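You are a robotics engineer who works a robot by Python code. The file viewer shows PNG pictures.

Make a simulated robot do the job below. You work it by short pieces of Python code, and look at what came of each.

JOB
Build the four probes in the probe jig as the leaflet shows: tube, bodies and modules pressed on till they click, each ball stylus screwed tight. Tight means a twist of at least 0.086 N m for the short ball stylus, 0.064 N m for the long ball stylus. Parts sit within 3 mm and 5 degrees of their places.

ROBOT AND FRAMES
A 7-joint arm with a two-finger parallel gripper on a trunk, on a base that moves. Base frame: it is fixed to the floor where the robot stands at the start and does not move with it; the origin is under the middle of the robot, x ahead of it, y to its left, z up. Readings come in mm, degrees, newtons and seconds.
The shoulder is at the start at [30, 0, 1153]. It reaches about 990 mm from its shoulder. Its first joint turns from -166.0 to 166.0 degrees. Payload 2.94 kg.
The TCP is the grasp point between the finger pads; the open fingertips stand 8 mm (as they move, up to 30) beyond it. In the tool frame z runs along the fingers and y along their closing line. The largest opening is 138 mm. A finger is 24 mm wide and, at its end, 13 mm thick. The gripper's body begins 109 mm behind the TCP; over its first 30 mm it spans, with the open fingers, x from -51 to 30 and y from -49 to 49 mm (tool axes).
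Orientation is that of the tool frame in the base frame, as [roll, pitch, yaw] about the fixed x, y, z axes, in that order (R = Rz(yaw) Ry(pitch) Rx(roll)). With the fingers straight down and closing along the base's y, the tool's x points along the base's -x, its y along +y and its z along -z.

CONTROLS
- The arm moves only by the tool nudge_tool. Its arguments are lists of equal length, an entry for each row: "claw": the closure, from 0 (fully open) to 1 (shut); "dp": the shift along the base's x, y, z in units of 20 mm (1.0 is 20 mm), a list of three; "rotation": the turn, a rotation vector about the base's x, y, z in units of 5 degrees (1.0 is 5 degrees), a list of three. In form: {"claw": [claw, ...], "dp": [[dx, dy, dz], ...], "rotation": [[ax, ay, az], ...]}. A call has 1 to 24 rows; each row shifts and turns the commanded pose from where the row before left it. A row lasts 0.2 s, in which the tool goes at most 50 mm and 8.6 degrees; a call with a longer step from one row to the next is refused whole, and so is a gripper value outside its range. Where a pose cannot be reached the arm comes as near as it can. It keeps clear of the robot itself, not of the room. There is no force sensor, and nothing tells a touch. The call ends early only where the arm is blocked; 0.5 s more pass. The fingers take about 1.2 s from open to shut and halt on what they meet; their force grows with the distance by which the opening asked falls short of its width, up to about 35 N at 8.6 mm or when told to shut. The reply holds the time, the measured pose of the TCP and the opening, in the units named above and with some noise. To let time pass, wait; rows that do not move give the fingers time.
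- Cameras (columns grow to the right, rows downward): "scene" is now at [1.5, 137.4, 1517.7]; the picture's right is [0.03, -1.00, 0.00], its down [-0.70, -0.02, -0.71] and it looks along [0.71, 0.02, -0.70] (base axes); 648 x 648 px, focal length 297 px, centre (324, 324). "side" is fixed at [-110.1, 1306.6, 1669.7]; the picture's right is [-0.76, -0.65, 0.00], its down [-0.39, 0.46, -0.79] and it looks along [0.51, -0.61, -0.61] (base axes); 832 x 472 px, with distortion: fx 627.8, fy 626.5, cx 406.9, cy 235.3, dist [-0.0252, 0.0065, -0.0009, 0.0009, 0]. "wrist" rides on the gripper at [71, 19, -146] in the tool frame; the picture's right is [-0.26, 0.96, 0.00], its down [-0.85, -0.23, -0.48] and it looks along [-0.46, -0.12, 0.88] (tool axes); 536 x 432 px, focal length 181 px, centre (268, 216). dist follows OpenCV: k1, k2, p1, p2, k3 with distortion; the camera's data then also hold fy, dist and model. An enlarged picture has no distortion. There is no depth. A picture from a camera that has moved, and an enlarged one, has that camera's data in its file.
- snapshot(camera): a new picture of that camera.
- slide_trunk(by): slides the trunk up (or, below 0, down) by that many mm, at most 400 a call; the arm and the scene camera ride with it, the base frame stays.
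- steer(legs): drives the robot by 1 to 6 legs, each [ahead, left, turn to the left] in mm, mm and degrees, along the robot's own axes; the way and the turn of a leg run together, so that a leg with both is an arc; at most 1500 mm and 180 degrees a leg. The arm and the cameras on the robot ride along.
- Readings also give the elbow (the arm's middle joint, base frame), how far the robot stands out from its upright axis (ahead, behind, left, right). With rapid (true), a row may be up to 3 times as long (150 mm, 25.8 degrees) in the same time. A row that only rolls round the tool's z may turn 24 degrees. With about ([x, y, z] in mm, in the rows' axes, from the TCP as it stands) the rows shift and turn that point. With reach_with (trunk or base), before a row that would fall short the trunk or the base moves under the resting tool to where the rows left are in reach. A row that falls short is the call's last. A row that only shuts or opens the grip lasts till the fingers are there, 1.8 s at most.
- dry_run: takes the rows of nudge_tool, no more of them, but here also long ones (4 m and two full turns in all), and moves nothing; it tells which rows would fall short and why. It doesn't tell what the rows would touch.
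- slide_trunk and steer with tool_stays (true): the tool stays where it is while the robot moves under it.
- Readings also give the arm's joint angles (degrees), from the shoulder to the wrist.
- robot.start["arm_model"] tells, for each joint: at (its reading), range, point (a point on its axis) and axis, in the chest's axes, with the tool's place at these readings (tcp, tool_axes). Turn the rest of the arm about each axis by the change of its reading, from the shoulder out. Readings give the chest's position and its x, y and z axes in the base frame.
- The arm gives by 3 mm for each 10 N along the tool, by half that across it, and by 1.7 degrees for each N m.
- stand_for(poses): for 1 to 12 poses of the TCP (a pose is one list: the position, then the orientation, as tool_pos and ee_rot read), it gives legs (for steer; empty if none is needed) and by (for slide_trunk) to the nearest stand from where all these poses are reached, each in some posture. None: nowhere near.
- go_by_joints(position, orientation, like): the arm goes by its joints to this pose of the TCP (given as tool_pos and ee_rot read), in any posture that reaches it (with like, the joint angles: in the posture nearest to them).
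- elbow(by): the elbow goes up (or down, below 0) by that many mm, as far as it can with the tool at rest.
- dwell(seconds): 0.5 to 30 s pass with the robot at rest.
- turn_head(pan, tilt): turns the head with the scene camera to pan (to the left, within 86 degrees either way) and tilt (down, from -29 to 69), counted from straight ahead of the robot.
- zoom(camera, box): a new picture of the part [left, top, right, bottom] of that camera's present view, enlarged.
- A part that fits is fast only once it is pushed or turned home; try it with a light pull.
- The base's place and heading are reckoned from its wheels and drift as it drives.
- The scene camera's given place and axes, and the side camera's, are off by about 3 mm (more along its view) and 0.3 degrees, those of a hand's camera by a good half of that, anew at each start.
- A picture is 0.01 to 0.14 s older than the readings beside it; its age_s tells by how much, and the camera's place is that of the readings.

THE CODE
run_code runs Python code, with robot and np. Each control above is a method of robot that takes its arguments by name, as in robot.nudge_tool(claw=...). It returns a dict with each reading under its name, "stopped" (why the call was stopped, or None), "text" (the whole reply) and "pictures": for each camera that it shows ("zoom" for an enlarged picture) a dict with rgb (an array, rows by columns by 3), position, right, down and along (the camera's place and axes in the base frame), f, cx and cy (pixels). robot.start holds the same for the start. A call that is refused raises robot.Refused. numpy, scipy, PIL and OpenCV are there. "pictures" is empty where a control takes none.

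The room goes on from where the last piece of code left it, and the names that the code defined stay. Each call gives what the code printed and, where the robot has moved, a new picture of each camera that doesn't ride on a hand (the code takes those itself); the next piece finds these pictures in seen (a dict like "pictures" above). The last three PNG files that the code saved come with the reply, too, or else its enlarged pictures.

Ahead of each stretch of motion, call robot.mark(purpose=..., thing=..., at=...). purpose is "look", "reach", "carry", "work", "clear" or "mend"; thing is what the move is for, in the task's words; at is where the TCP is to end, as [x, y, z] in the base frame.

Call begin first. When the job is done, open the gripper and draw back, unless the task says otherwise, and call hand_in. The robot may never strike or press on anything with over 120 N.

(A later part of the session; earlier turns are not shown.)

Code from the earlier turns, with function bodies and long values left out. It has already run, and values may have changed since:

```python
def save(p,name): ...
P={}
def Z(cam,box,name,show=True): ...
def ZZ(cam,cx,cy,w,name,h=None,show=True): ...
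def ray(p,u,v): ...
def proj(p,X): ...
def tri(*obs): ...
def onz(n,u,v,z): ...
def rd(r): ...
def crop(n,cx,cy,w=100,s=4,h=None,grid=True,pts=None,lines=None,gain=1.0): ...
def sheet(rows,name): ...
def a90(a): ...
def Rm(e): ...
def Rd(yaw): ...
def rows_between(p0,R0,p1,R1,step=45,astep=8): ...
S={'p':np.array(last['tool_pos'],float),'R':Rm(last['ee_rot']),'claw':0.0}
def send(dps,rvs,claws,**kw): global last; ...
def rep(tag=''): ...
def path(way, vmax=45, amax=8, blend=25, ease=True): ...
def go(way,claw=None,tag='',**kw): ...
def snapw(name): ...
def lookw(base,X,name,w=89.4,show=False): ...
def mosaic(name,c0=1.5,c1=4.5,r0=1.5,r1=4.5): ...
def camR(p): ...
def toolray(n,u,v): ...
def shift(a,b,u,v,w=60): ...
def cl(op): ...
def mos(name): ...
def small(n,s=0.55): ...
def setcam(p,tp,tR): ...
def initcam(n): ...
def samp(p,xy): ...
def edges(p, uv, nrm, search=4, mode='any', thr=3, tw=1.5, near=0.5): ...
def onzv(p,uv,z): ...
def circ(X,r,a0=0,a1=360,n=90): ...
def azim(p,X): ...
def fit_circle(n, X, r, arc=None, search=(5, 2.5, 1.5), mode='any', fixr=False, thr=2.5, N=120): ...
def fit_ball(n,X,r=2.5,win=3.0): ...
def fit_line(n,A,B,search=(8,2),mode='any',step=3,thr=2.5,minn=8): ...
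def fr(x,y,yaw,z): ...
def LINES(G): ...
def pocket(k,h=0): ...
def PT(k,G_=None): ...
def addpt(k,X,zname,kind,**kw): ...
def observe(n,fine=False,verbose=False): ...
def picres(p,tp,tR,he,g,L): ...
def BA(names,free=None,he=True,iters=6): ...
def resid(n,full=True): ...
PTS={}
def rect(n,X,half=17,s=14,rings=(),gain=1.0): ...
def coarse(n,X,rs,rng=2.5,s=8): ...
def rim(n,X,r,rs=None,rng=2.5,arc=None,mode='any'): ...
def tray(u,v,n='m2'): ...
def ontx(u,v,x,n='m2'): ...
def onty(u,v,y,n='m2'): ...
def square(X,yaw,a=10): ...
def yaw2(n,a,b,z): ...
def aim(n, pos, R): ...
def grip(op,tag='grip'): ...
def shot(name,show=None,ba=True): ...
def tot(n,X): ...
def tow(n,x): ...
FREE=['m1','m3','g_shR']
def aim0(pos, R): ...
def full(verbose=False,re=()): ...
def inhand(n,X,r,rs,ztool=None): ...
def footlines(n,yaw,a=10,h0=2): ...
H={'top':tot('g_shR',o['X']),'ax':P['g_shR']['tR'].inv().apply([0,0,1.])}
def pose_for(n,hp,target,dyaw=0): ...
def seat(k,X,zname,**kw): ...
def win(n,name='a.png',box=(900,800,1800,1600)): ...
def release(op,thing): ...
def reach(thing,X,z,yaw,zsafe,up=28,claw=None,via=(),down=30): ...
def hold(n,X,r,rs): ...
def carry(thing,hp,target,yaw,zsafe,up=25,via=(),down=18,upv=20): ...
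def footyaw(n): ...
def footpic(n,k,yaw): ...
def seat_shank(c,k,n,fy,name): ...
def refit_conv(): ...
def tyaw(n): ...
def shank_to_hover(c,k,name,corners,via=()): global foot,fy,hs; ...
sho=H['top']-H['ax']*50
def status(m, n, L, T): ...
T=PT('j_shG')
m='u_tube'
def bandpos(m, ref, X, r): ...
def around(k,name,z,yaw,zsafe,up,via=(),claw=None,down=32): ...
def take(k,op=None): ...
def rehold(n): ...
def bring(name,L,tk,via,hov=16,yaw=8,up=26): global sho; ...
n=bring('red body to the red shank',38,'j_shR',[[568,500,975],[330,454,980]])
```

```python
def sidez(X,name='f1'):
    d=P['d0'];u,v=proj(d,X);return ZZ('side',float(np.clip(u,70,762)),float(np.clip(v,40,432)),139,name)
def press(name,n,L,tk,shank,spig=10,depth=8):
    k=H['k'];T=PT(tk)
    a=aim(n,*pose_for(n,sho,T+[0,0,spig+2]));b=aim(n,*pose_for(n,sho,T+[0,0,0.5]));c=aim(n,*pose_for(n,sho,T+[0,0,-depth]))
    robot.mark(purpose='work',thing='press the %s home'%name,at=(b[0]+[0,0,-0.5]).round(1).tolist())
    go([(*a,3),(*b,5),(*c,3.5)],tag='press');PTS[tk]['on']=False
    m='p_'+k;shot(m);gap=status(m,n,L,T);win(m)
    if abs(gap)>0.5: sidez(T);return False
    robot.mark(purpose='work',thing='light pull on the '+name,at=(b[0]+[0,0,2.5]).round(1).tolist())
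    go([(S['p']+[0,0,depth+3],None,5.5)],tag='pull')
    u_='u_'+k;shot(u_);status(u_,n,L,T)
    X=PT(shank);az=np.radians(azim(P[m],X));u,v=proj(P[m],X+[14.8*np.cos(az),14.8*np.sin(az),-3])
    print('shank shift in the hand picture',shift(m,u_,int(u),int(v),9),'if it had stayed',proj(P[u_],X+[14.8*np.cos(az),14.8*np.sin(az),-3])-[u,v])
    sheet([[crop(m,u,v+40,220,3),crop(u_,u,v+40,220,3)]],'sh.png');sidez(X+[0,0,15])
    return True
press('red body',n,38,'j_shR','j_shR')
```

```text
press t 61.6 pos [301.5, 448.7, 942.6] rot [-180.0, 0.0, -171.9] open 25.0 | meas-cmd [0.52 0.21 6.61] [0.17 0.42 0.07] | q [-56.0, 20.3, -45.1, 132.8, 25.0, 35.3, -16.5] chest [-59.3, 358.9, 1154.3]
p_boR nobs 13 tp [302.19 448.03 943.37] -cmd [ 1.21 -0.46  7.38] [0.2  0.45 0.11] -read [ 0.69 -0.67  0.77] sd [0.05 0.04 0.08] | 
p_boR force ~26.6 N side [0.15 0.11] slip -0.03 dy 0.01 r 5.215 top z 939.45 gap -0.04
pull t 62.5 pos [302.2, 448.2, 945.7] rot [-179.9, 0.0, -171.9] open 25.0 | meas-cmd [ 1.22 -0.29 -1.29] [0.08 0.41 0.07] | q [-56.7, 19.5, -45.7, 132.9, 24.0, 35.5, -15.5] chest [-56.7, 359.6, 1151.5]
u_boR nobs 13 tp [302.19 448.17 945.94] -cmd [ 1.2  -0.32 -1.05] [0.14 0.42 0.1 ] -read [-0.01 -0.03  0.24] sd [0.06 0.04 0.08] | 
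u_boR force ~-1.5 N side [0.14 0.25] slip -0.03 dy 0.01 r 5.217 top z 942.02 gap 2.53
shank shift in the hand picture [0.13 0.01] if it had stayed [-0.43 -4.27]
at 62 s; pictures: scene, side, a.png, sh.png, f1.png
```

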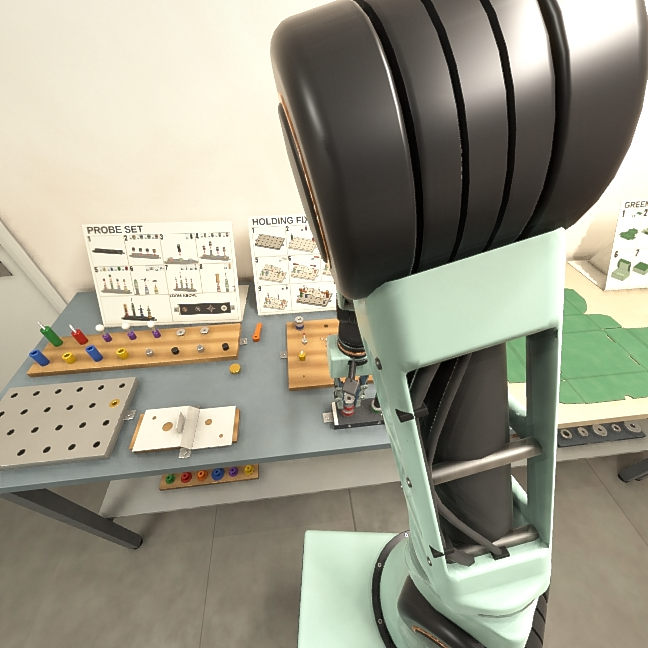

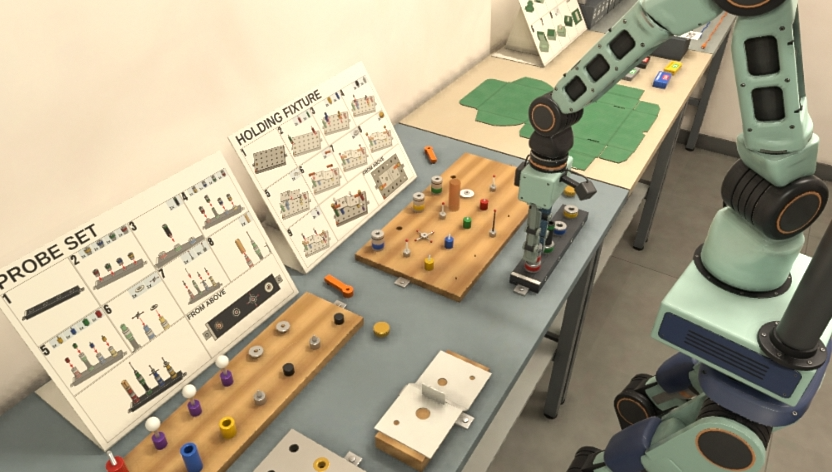

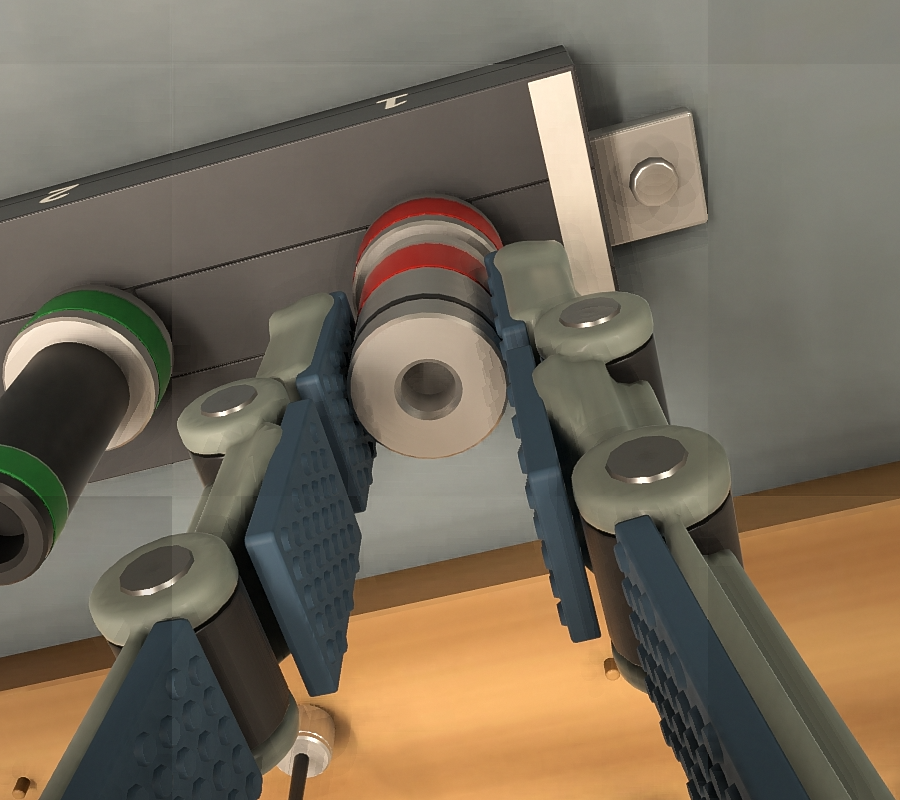

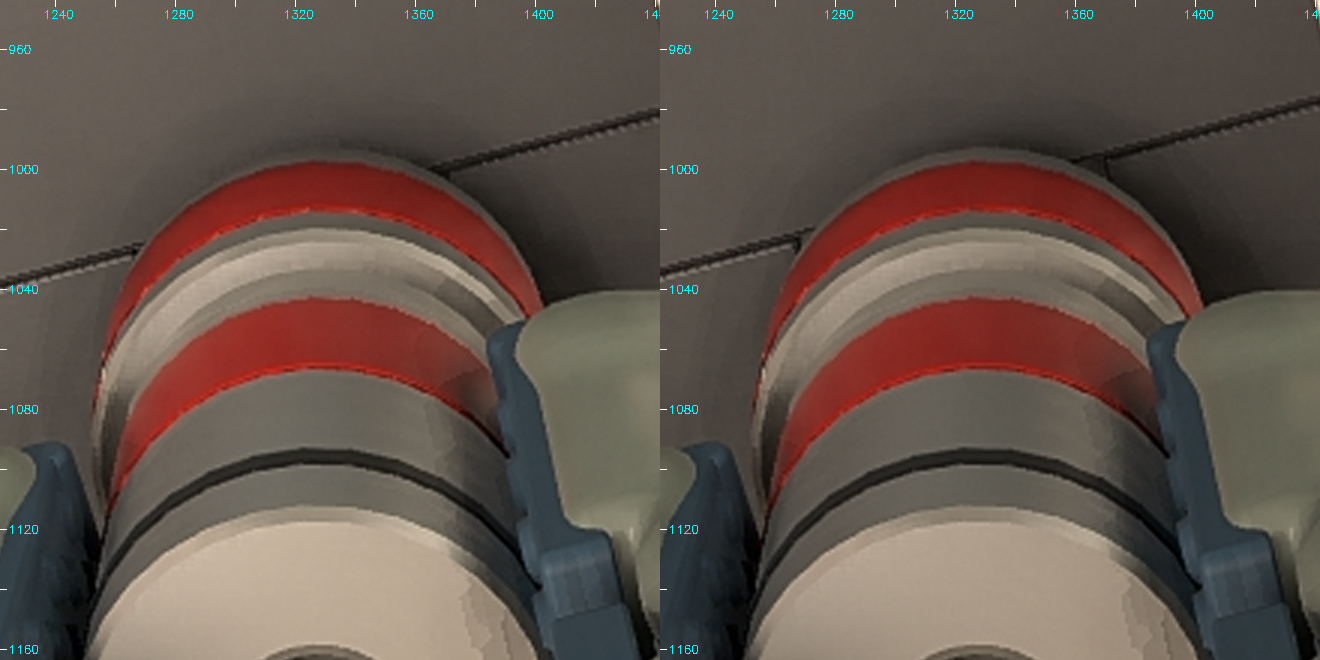

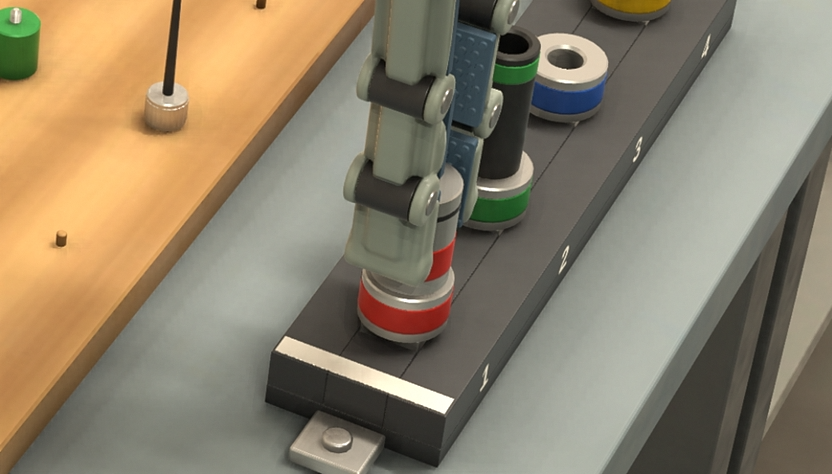

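```python
def setdown(name,newk,zname,op=40,**kw):
    k=H['k'];X=tow('p_'+k,H['top'])
    robot.mark(purpose='work',thing='set the %s probe back in its pocket'%name.split()[0],at=P['p_'+k]['tp'].round(1).tolist())
    go([(S['p']+[0,0,-3.2],None,3.2)],tag='down')
    release(op,name)
    if newk: seat(newk,X,zname,r=H['r'],rs=H['rs'],**kw)
setdown('red body','j_boR','z_jbo')
n=around('boB','blue body',918,8,0,30,via=[[330,462,977],[555,570,960]])
assert abs(tot(n,PT('boB'))[1])<0.7
take('boB')
n=bring('blue body to the blue shank',38,'j_shB',[[562,558,985],[480,450,1012],[400,345,1008],[345,315,985]])
ZZ('side',560,215,139,'f1')
```

```text
down t 63.0 pos [302.1, 448.7, 944.3] rot [-179.9, -0.1, -171.9] open 25.0 | meas-cmd [1.12 0.21 0.51] [0.06 0.5  0.07] | q [-56.3, 19.9, -45.3, 133.0, 24.5, 35.2, -15.9] chest [-56.7, 359.6, 1151.7]
release t 63.8 pos [302.1, 448.6, 944.5] rot [-180.0, 0.0, -171.9] open 40.8 | meas-cmd [1.12 0.11 0.71] [0.17 0.42 0.07] | q [-56.3, 19.9, -45.3, 133.0, 24.5, 35.2, -15.9] chest [-56.9, 359.5, 1151.7]
reach t 66.7 pos [581.1, 584.5, 917.4] rot [-180.0, -0.1, -171.9] open 40.8 | meas-cmd [ 1.26  0.44 -1.32] [0.08 0.27 0.29] | q [-37.4, 62.0, -36.2, 59.9, 34.2, 67.5, -4.3] chest [-57.0, 359.5, 1151.9]
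o_boB nobs 11 tp [581.28 583.85 917.97] -cmd [ 1.44 -0.21 -0.75] [0.02 0.24 0.3 ] -read [ 0.18 -0.65  0.57] sd [0.04 0.04 0.11] | 
o_boB nobs 11 tp [581.35 583.89 917.9 ] -cmd [ 1.51 -0.17 -0.82] [0.02 0.21 0.29] -read [ 0.25 -0.61  0.5 ] sd [0.2  0.18 0.19] | bB(-0.2,-0.2) bLf(-0.1,-0.1) boG(-0.1,-0.1) boB(0.0,0.1) boY(0.1,-0.1) stB(0.1,0.0) stC(0.1,-0.1) sb1(-0.1,0.5) sb2(-0.1,-0.1) sb3(0.0,-0.1) sb4(-0.1,-0.2)
[580.39 583.64 914.33] in tool [ 0.98 -0.11  3.57]
grip t 67.4 pos [581.1, 584.5, 917.4] rot [-180.0, -0.1, -171.9] open 25.1 | meas-cmd [ 1.26  0.44 -1.32] [0.08 0.27 0.29] | q [-37.5, 62.0, -36.2, 60.0, 34.2, 67.5, -4.3] chest [-56.9, 359.5, 1151.9]
g_boB nobs 10 tp [581.27 583.83 917.91] -cmd [ 1.44 -0.23 -0.81] [0.02 0.21 0.29] -read [ 0.17 -0.67  0.51] sd [0.04 0.04 0.13] | 
g_boB rim r 5.221 0.98 tool [ 0.92 -0.    3.57]
moved by [-0.03  0.07  0.  ]
carry t 70.5 pos [322.1, 310.0, 960.3] rot [-179.9, -0.1, -171.9] open 25.1 | meas-cmd [ 0.18 -0.47  0.18] [0.03 0.43 0.27] | q [-36.0, 19.8, -48.9, 130.3, 23.8, 38.8, -38.4] chest [-56.9, 359.5, 1151.5]
h_boB nobs 17 tp [321.75 309.66 958.83] -cmd [-0.16 -0.81 -1.29] [0.05 0.42 0.3 ] -read [-0.35 -0.34 -1.47] sd [0.05 0.07 0.08] | j_tube(-1.8,1.1)
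h_boB nobs 17 tp [321.75 309.73 958.92] -cmd [-0.16 -0.74 -1.2 ] [0.03 0.43 0.29] -read [-0.35 -0.27 -1.38] sd [0.13 0.14 0.14] | bF(0.2,-0.3) bR(-0.0,-0.1) bLf(0.0,0.0) jF(0.7,-0.5) jB(0.6,-0.1) jR(0.4,0.2) sF(-0.0,-0.1) sB(-0.1,0.4) w2(0.3,-1.0) stL(0.0,-0.0) sb1(-0.0,0.3) sb2(0.1,-0.1) sb3(-0.1,-0.3) sb4(0.1,0.0) j_shY(0.2,-0.1) j_tube(0.1,0.3) j_boR(-0.0,-0.0)
g_boB rim r 5.22 0.98 tool [ 0.92 -0.01  3.61]
h_boB rim r 5.215 1.0 tool [ 0.91 -0.01  3.61]
shoulder [320.81 309.56 917.32] target [321.43 309.73 901.42] off [-0.63 -0.17 15.9 ]
at 71 s; pictures: scene, side, a.png, f1.png
```

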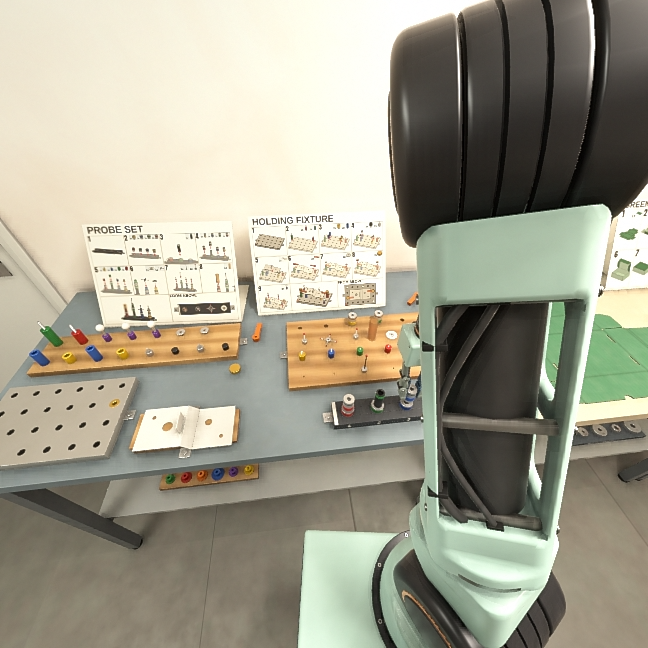

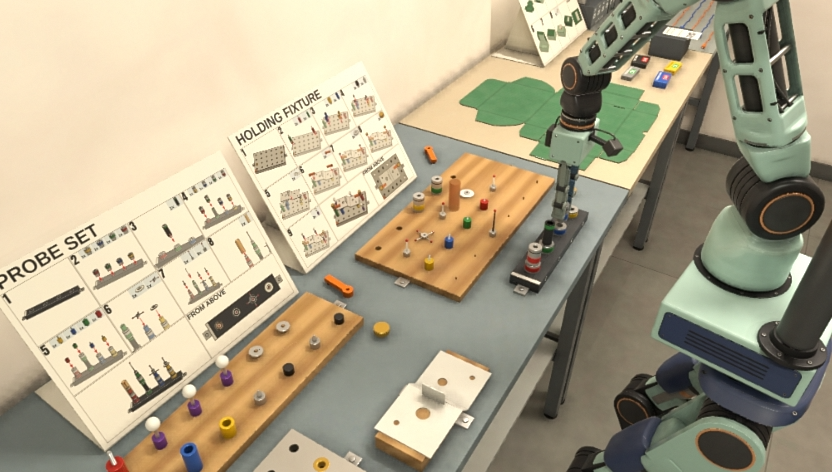

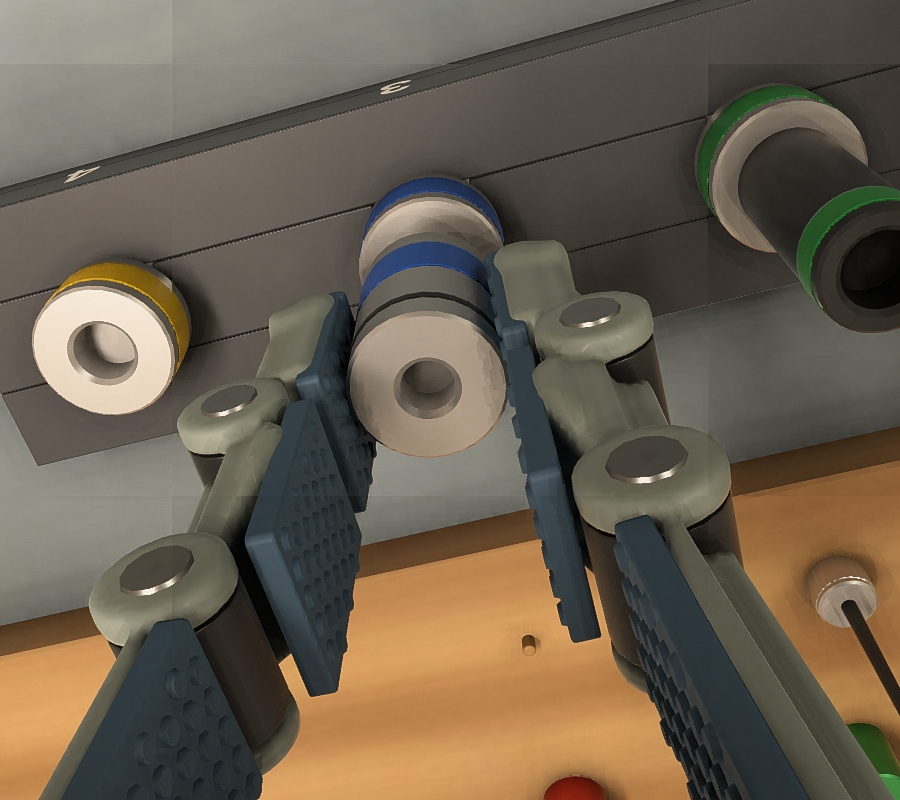

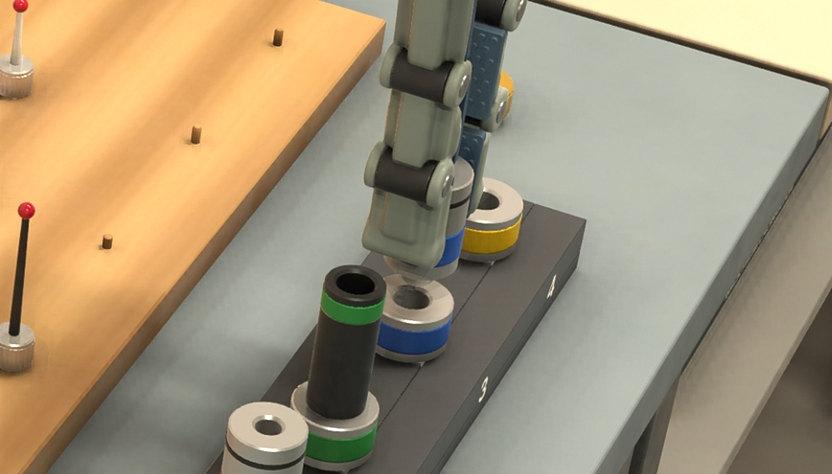

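```python
press('blue body',n,38,'j_shB','j_shB')
```

```text
press t 72.2 pos [321.5, 309.8, 943.3] rot [-179.9, 0.0, -172.0] open 25.1 | meas-cmd [-1.01 -0.81  7.08] [0.01 0.38 0.17] | q [-33.1, 22.3, -45.9, 130.6, 27.1, 36.5, -41.2] chest [-57.2, 359.2, 1152.9]
p_boB nobs 14 tp [322.47 309.81 943.  ] -cmd [-0.04 -0.8   6.78] [0.05 0.32 0.21] -read [ 0.97  0.01 -0.3 ] sd [0.04 0.05 0.06] | 
p_boB force ~26.6 N side [ 0.13 -0.06] slip 0.05 dy 0.00 r 5.215 top z 939.44 gap 0.02
pull t 72.9 pos [322.1, 310.2, 944.9] rot [-179.7, 0.1, -171.9] open 25.1 | meas-cmd [-0.41 -0.41 -2.32] [-0.17  0.25  0.27] | q [-34.0, 21.7, -46.6, 130.7, 26.0, 36.7, -40.0] chest [-56.8, 358.7, 1152.9]
u_boB nobs 14 tp [322.53 310.42 944.85] -cmd [ 0.02 -0.2  -2.37] [-0.23  0.4   0.23] -read [ 0.43  0.22 -0.05] sd [0.04 0.05 0.06] | 
u_boB force ~-3.9 N side [0.19 0.55] slip 0.07 dy 0.00 r 5.213 top z 941.31 gap 1.89
shank shift in the hand picture [-0.02  0.06] if it had stayed [-1.95 -2.81]
at 73 s; pictures: scene, side, a.png, sh.png, f1.png
```

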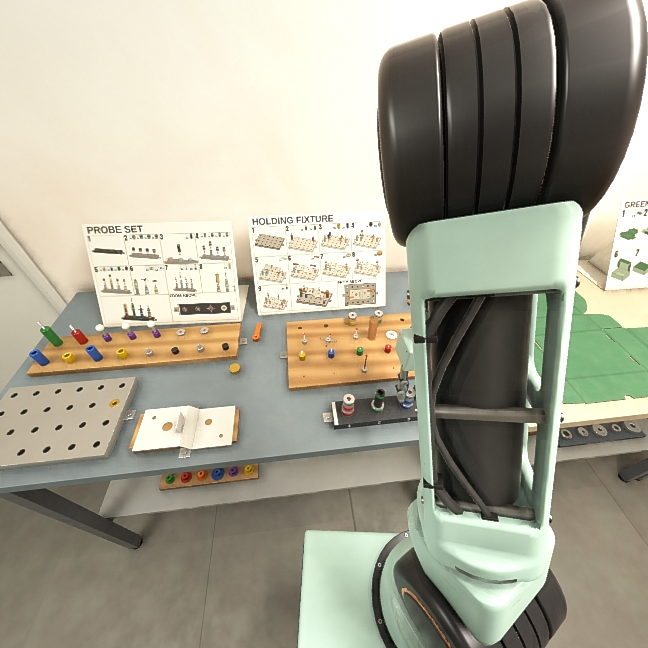

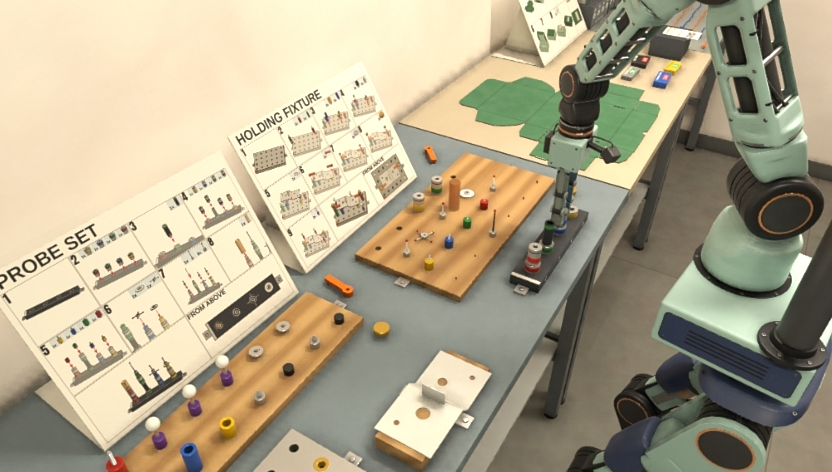

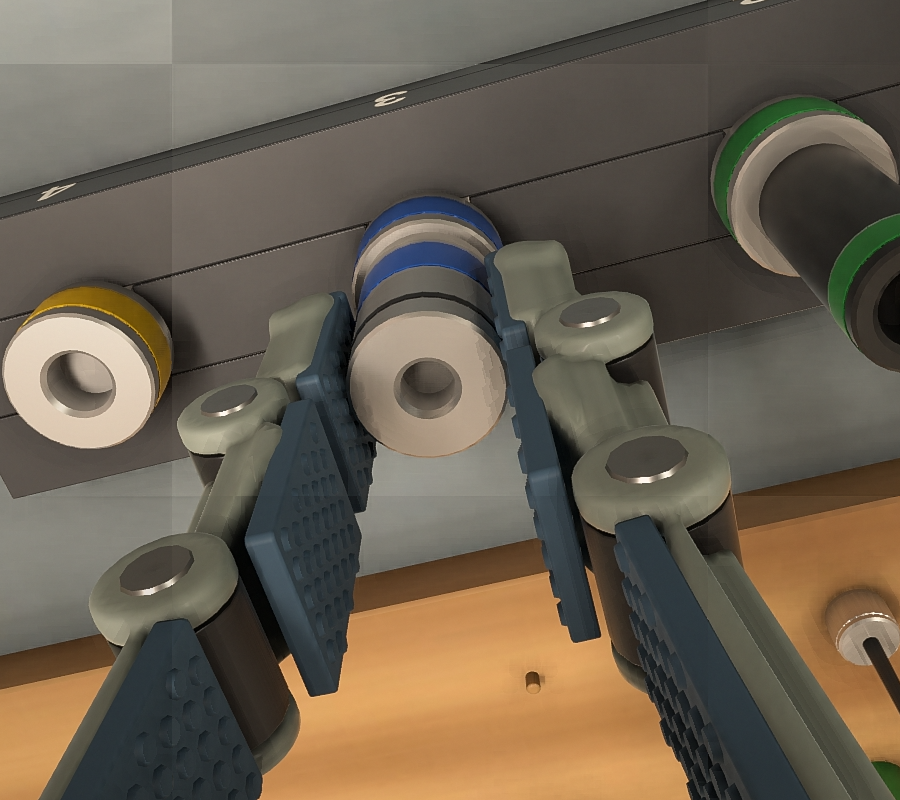

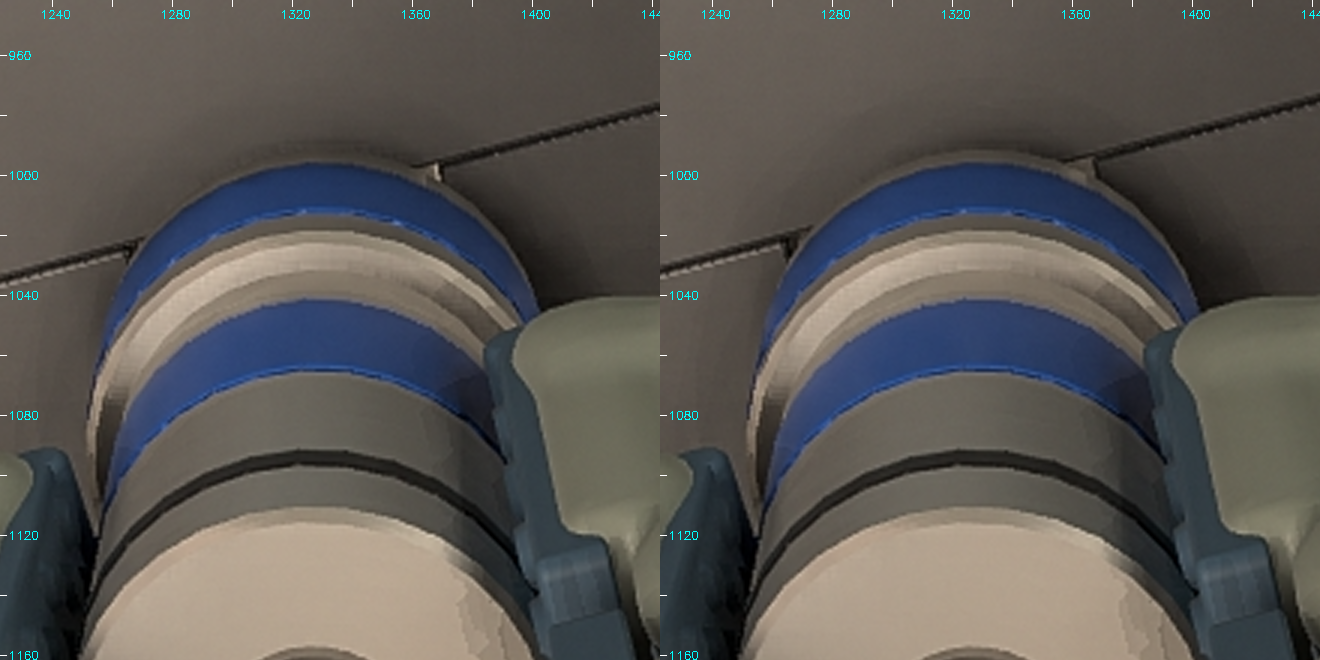

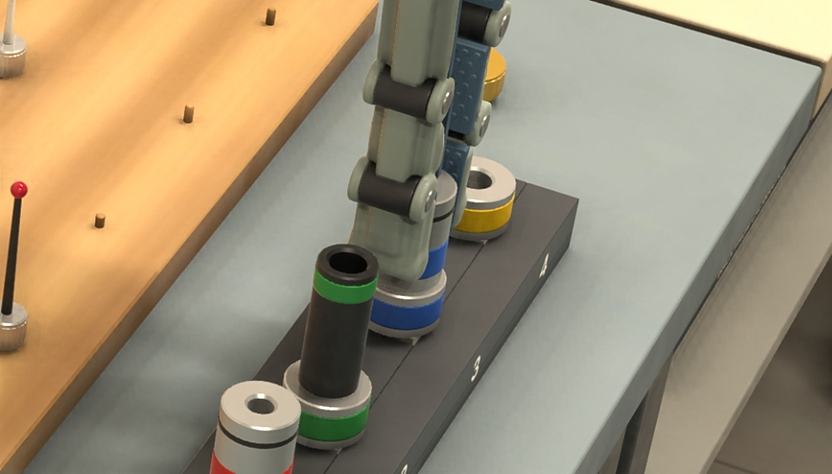

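```python
setdown('blue body','j_boB','z_jbo')
n=around('boY','yellow body',918,8,0,30,via=[[350,320,984],[575,413,984]],down=42)
assert abs(tot(n,PT('boY'))[1])<0.7
take('boY')
n=bring('yellow body to the yellow shank',38,'j_shY',[[598,420,985],[570,400,1008],[500,352,1008],[356,256,982]])
```

```text
down t 73.4 pos [323.4, 310.6, 943.1] rot [-179.8, 0.1, -172.0] open 25.1 | meas-cmd [ 0.89 -0.01 -0.92] [-0.07  0.27  0.17] | q [-33.3, 21.9, -46.1, 130.8, 26.6, 36.5, -40.7] chest [-56.8, 358.8, 1153.3]
release t 74.2 pos [323.7, 310.1, 942.9] rot [-179.8, 0.1, -172.0] open 40.7 | meas-cmd [ 1.19 -0.51 -1.12] [-0.07  0.27  0.17] | q [-33.3, 22.1, -46.0, 130.6, 26.7, 36.6, -40.7] chest [-56.7, 358.9, 1153.3]
reach t 77.3 pos [603.5, 424.4, 918.0] rot [-179.8, 0.0, -172.0] open 40.7 | meas-cmd [ 1.2  -1.18 -0.85] [-0.1   0.13  0.18] | q [-24.8, 59.4, -36.5, 65.8, 34.2, 64.9, -20.1] chest [-56.7, 358.8, 1153.1]
o_boY nobs 12 tp [602.17 424.84 917.42] -cmd [-0.12 -0.74 -1.43] [0.02 0.15 0.24] -read [-1.33  0.44 -0.58] sd [0.03 0.03 0.04] | 
o_boY nobs 12 tp [602.19 424.82 917.44] -cmd [-0.1  -0.76 -1.4 ] [0.02 0.14 0.25] -read [-1.31  0.42 -0.56] sd [0.13 0.15 0.12] | bR(0.4,0.1) bB(-0.3,0.2) bLf(0.2,-0.0) boG(-0.2,0.0) boY(0.1,0.0) stB(0.0,0.1) stC(-0.1,-0.0) sb1(0.1,0.1) sb2(0.3,-0.0) sb3(0.0,-0.1) sb4(-0.2,0.1) disc(-0.2,-0.1)
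[602.88 425.18 914.32] in tool [-0.73  0.27  3.13]
grip t 78.0 pos [603.5, 424.5, 917.9] rot [-179.8, 0.0, -172.0] open 24.9 | meas-cmd [ 1.2  -1.08 -0.95] [-0.1   0.13  0.18] | q [-24.9, 59.4, -36.5, 65.8, 34.3, 64.9, -20.1] chest [-56.7, 358.9, 1153.1]
g_boY nobs 11 tp [602.19 425.01 917.45] -cmd [-0.1  -0.56 -1.4 ] [0.03 0.13 0.26] -read [-1.31  0.51 -0.45] sd [0.03 0.03 0.04] | 
g_boY rim r 5.215 1.0 tool [-0.67  0.    3.11]
moved by [-0.01 -0.09  0.  ]
carry t 81.1 pos [330.7, 239.2, 958.3] rot [-179.7, 0.3, -171.8] open 24.9 | meas-cmd [ 0.63 -2.08 -1.28] [-0.05  0.13  0.38] | q [-23.5, 23.1, -47.8, 126.2, 26.6, 40.4, -50.8] chest [-56.7, 358.8, 1153.3]
h_boY nobs 14 tp [330.59 240.33 958.33] -cmd [ 0.51 -0.95 -1.24] [0.01 0.13 0.24] -read [-0.11  1.13  0.03] sd [0.05 0.08 0.1 ] | 
h_boY nobs 14 tp [330.59 240.29 958.34] -cmd [ 0.52 -0.99 -1.24] [0.01 0.13 0.24] -read [-0.11  1.09  0.04] sd [0.14 0.15 0.15] | bF(-0.0,-0.2) bR(0.0,-0.4) jF(0.3,-0.5) jB(0.5,0.1) jR(1.1,-0.4) sF(-0.2,-0.1) sB(0.2,0.1) stL(0.0,-0.1) sb1(-0.0,0.1) sb2(-0.0,-0.1) sb3(-0.2,-0.2) sb4(0.2,0.0) j_tube(-0.0,0.1) j_boB(0.0,-0.0)
g_boY rim r 5.215 1.0 tool [-0.68  0.01  3.07]
h_boY rim r 5.221 1.0 tool [-0.69  0.01  3.07]
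shoulder [331.48 240.3  917.27] target [331.25 240.58 901.5 ] off [ 0.23 -0.28 15.77]
at 81 s; pictures: scene, side, a.png
```

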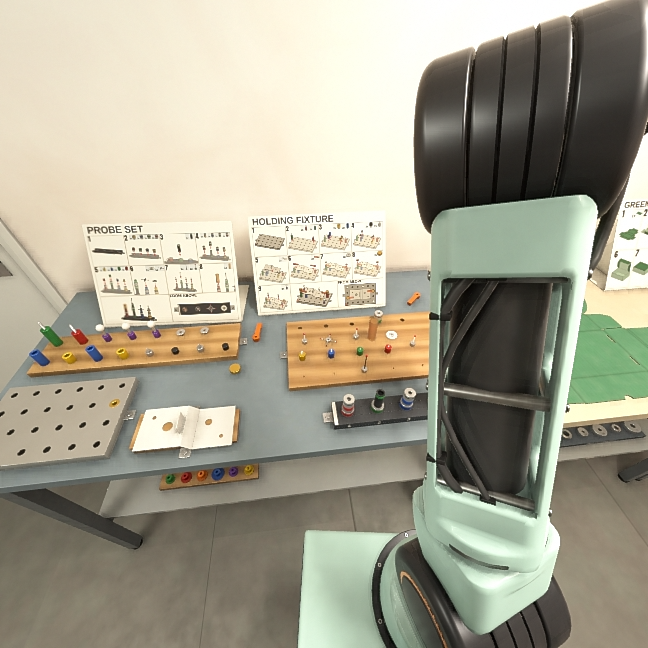

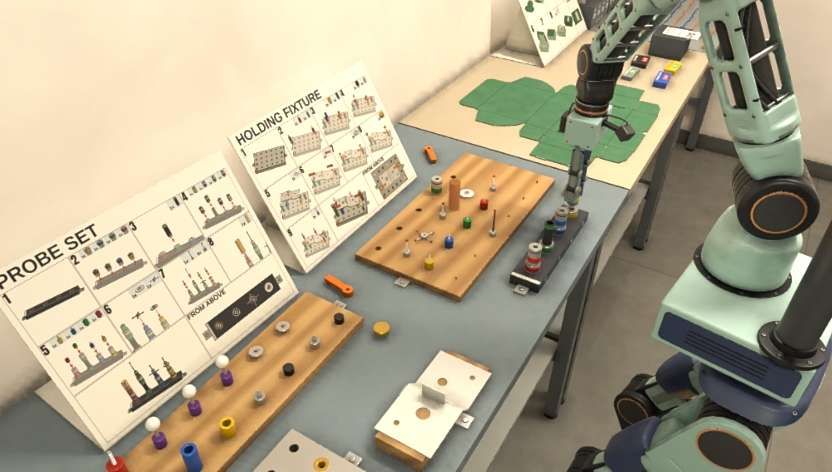

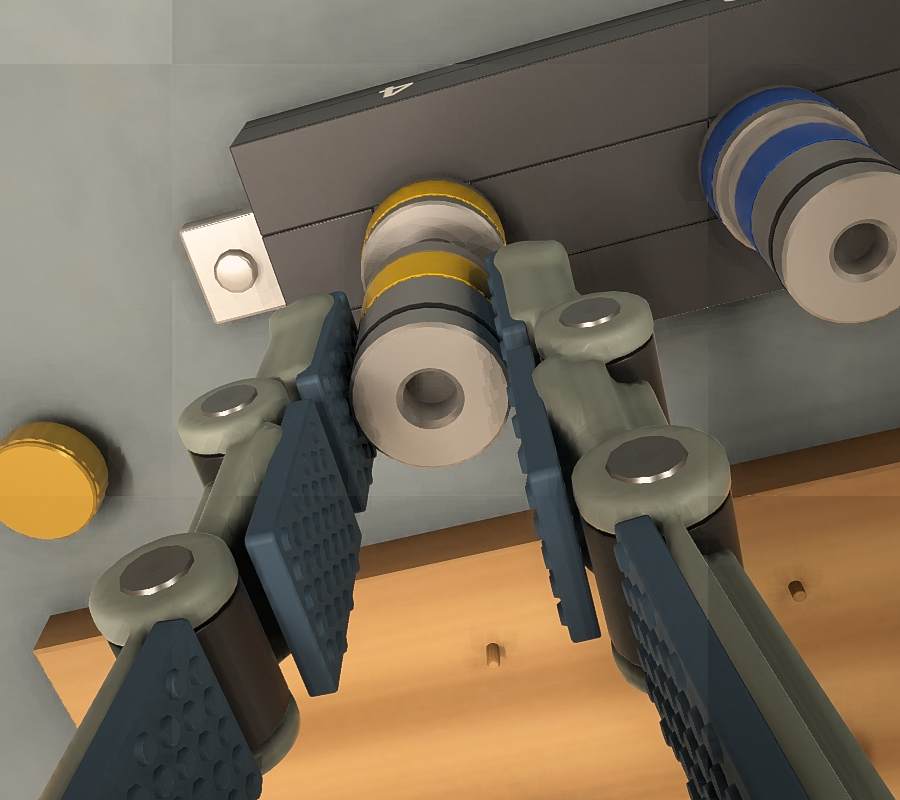

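```python
press('yellow body',n,38,'j_shY','j_shY')
```

```text
press t 82.5 pos [329.0, 239.9, 942.0] rot [-179.8, 0.0, -172.0] open 24.9 | meas-cmd [-1.06 -1.57  6.19] [-0.12  0.14  0.18] | q [-21.2, 25.6, -45.2, 126.2, 29.0, 38.8, -52.6] chest [-57.4, 360.0, 1152.9]
p_boY nobs 13 tp [330.59 240.47 942.68] -cmd [ 0.54 -1.    6.87] [-0.07  0.12  0.21] -read [1.59 0.57 0.68] sd [0.05 0.06 0.08] | 
p_boY force ~27.0 N side [ 0.02 -0.01] slip 0.01 dy 0.00 r 5.215 top z 939.62 gap 0.12
pull t 83.3 pos [330.9, 240.2, 944.9] rot [-179.8, 0.0, -172.0] open 24.9 | meas-cmd [ 0.84 -1.27 -1.91] [-0.12  0.14  0.18] | q [-21.7, 25.0, -45.7, 126.3, 28.2, 39.1, -51.9] chest [-57.0, 358.9, 1152.6]
u_boY nobs 14 tp [330.65 240.53 944.99] -cmd [ 0.59 -0.94 -1.82] [-0.11  0.23  0.19] -read [-0.25  0.33  0.09] sd [0.04 0.06 0.08] | 
u_boY force ~-1.9 N side [0.08 0.06] slip 0.01 dy 0.00 r 5.213 top z 941.93 gap 2.43
shank shift in the hand picture [ 0.29 -0.05] if it had stayed [-0.08 -3.81]
at 83 s; pictures: scene, side, a.png, sh.png, f1.png
```

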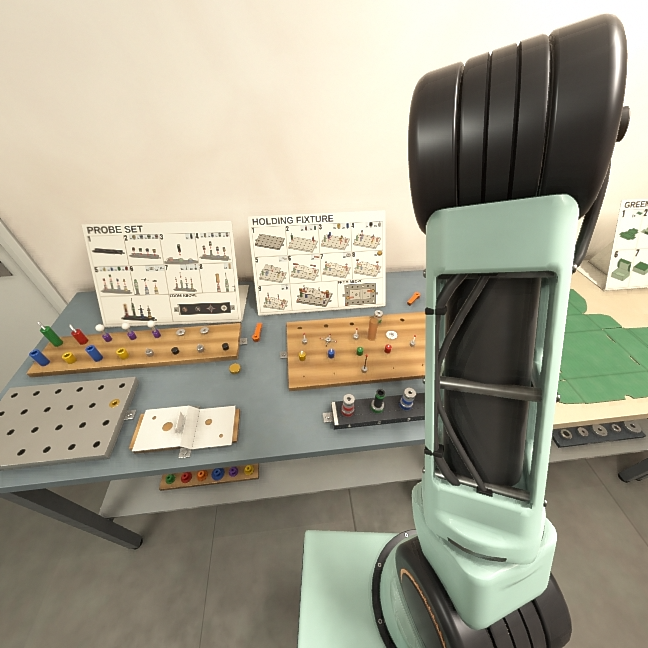

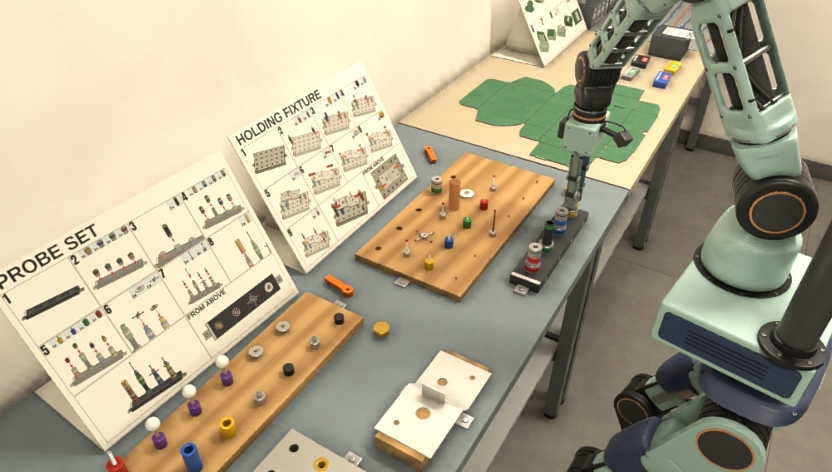

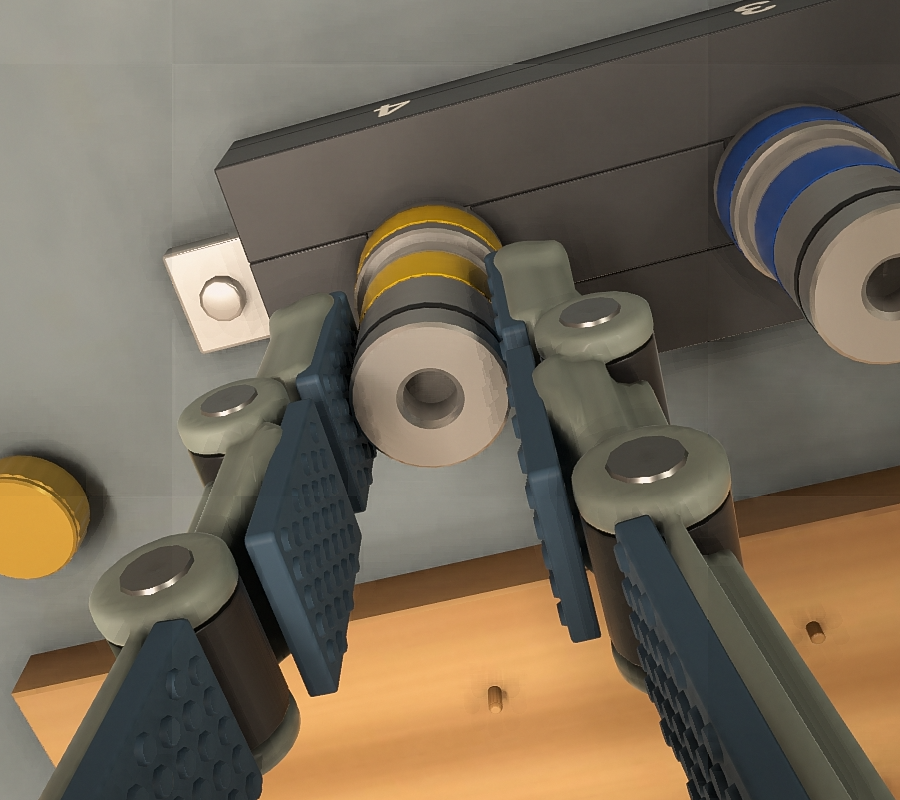

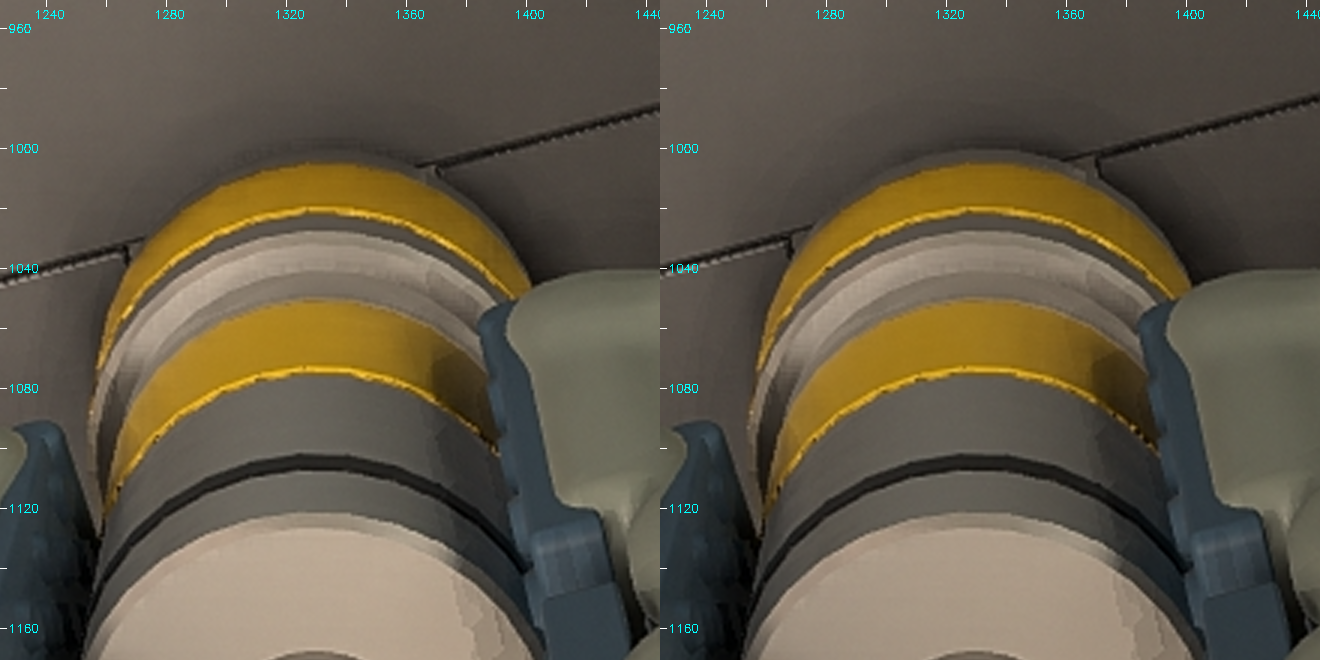

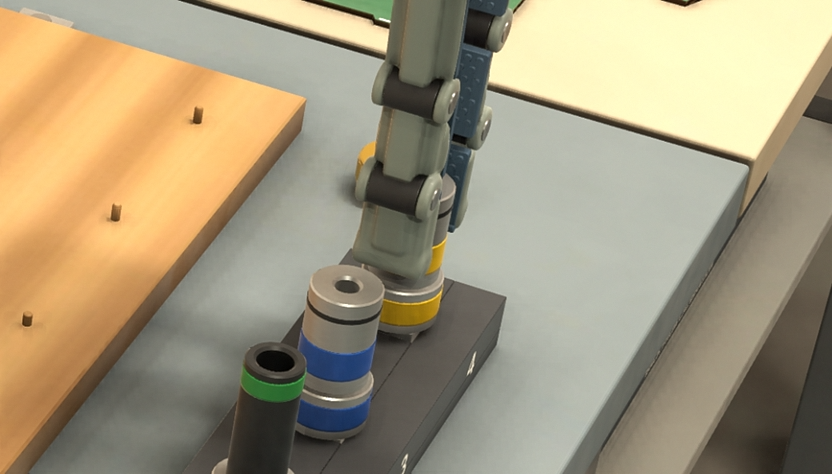

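```python
setdown('yellow body','j_boY','z_jbo')
n=around('boG','green body',918,8,0,30,via=[[358,250,982],[590,337,984]],down=42)
assert abs(tot(n,PT('boG'))[1])<0.7
take('boG')
n=bring('green body to the tube',38,'j_tube',[[608,347,988],[578,350,1012],[340,376,1032]])
sidez(PT('j_tube'))
```

```text
down t 83.9 pos [331.0, 239.9, 943.2] rot [-179.9, 0.0, -171.9] open 24.9 | meas-cmd [ 0.94 -1.57 -0.41] [-0.02  0.15  0.28] | q [-21.1, 25.2, -45.2, 126.3, 28.7, 38.8, -52.5] chest [-57.0, 358.8, 1152.9]
release t 84.4 pos [331.2, 240.7, 943.4] rot [-179.9, 0.0, -171.9] open 40.8 | meas-cmd [ 1.14 -0.77 -0.21] [-0.02  0.15  0.28] | q [-21.3, 25.2, -45.2, 126.4, 28.7, 38.8, -52.4] chest [-57.0, 358.9, 1152.9]
reach t 87.4 pos [614.7, 347.0, 918.1] rot [179.9, 0.1, -171.9] open 40.8 | meas-cmd [ 0.77  0.42 -1.07] [0.21 0.02 0.29] | q [-16.7, 60.9, -36.4, 62.5, 34.4, 66.4, -26.6] chest [-57.2, 358.5, 1153.6]
o_boG nobs 10 tp [614.56 345.98 918.08] -cmd [ 0.63 -0.6  -1.09] [0.12 0.08 0.24] -read [-0.14 -1.02 -0.02] sd [0.02 0.03 0.06] | 
o_boG nobs 10 tp [614.55 346.02 918.08] -cmd [ 0.61 -0.56 -1.1 ] [0.12 0.08 0.24] -read [-0.15 -0.98 -0.02] sd [0.12 0.14 0.12] | bR(-0.0,0.0) bB(-0.1,-0.0) boG(-0.1,0.2) stA(0.1,-0.1) stB(0.1,-0.0) sb1(-0.3,0.3) sb2(-0.2,0.1) sb3(0.0,-0.3) sb4(0.1,-0.1) disc(-0.1,0.0)
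[614.15 346.   914.43] in tool [0.4  0.03 3.64]
grip t 88.2 pos [614.7, 347.0, 917.8] rot [179.9, 0.1, -171.9] open 24.8 | meas-cmd [ 0.77  0.42 -1.37] [0.21 0.02 0.29] | q [-16.7, 60.9, -36.4, 62.6, 34.5, 66.4, -26.6] chest [-57.1, 358.5, 1153.6]
g_boG nobs 9 tp [614.54 346.03 917.77] -cmd [ 0.61 -0.55 -1.4 ] [0.13 0.08 0.24] -read [-0.16 -0.97 -0.03] sd [0.02 0.04 0.06] | 
g_boG rim r 5.217 1.0 tool [0.45 0.06 3.32]
moved by [-0.03  0.03  0.  ]
carry t 91.1 pos [312.2, 377.1, 1009.3] rot [179.9, 0.1, -171.9] open 24.8 | meas-cmd [-0.11 -2.   -0.47] [0.11 0.19 0.19] | q [-54.3, 9.3, -54.2, 129.9, 10.6, 45.1, -15.3] chest [-57.1, 358.5, 1153.1]
h_boG nobs 20 tp [ 311.83  378.16 1009.77] -cmd [-0.47 -0.94  0.  ] [0.04 0.28 0.19] -read [-0.37  1.06  0.47] sd [0.06 0.08 0.11] | 
h_boG nobs 20 tp [ 311.83  378.23 1009.69] -cmd [-0.47 -0.87 -0.08] [0.03 0.27 0.18] -read [-0.37  1.13  0.39] sd [0.12 0.14 0.15] | bF(0.0,-0.1) bR(-0.1,-0.1) bB(0.6,0.5) bLf(0.2,0.2) jF(0.7,-0.1) jB(0.6,0.3) jR(0.0,0.0) sF(-0.1,-0.1) sB(0.2,-0.2) w1(-0.1,0.1) w2(-0.1,-0.1) stB(0.2,0.3) stC(0.1,-0.0) stL(0.2,0.1) sb3(-0.1,-0.1) sb4(-0.0,0.1) disc(-0.1,-0.2) j_boR(0.1,0.0) j_boB(-0.1,-0.1) j_boY(0.0,-0.0)
g_boG rim r 5.217 1.0 tool [0.45 0.06 3.29]
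h_boG rim r 5.218 1.0 tool [0.48 0.08 3.29]
shoulder [311.36 378.23 968.4 ] target [311.74 378.66 951.75] off [-0.38 -0.43 16.65]
at 91 s; pictures: scene, side, a.png, f1.png
```

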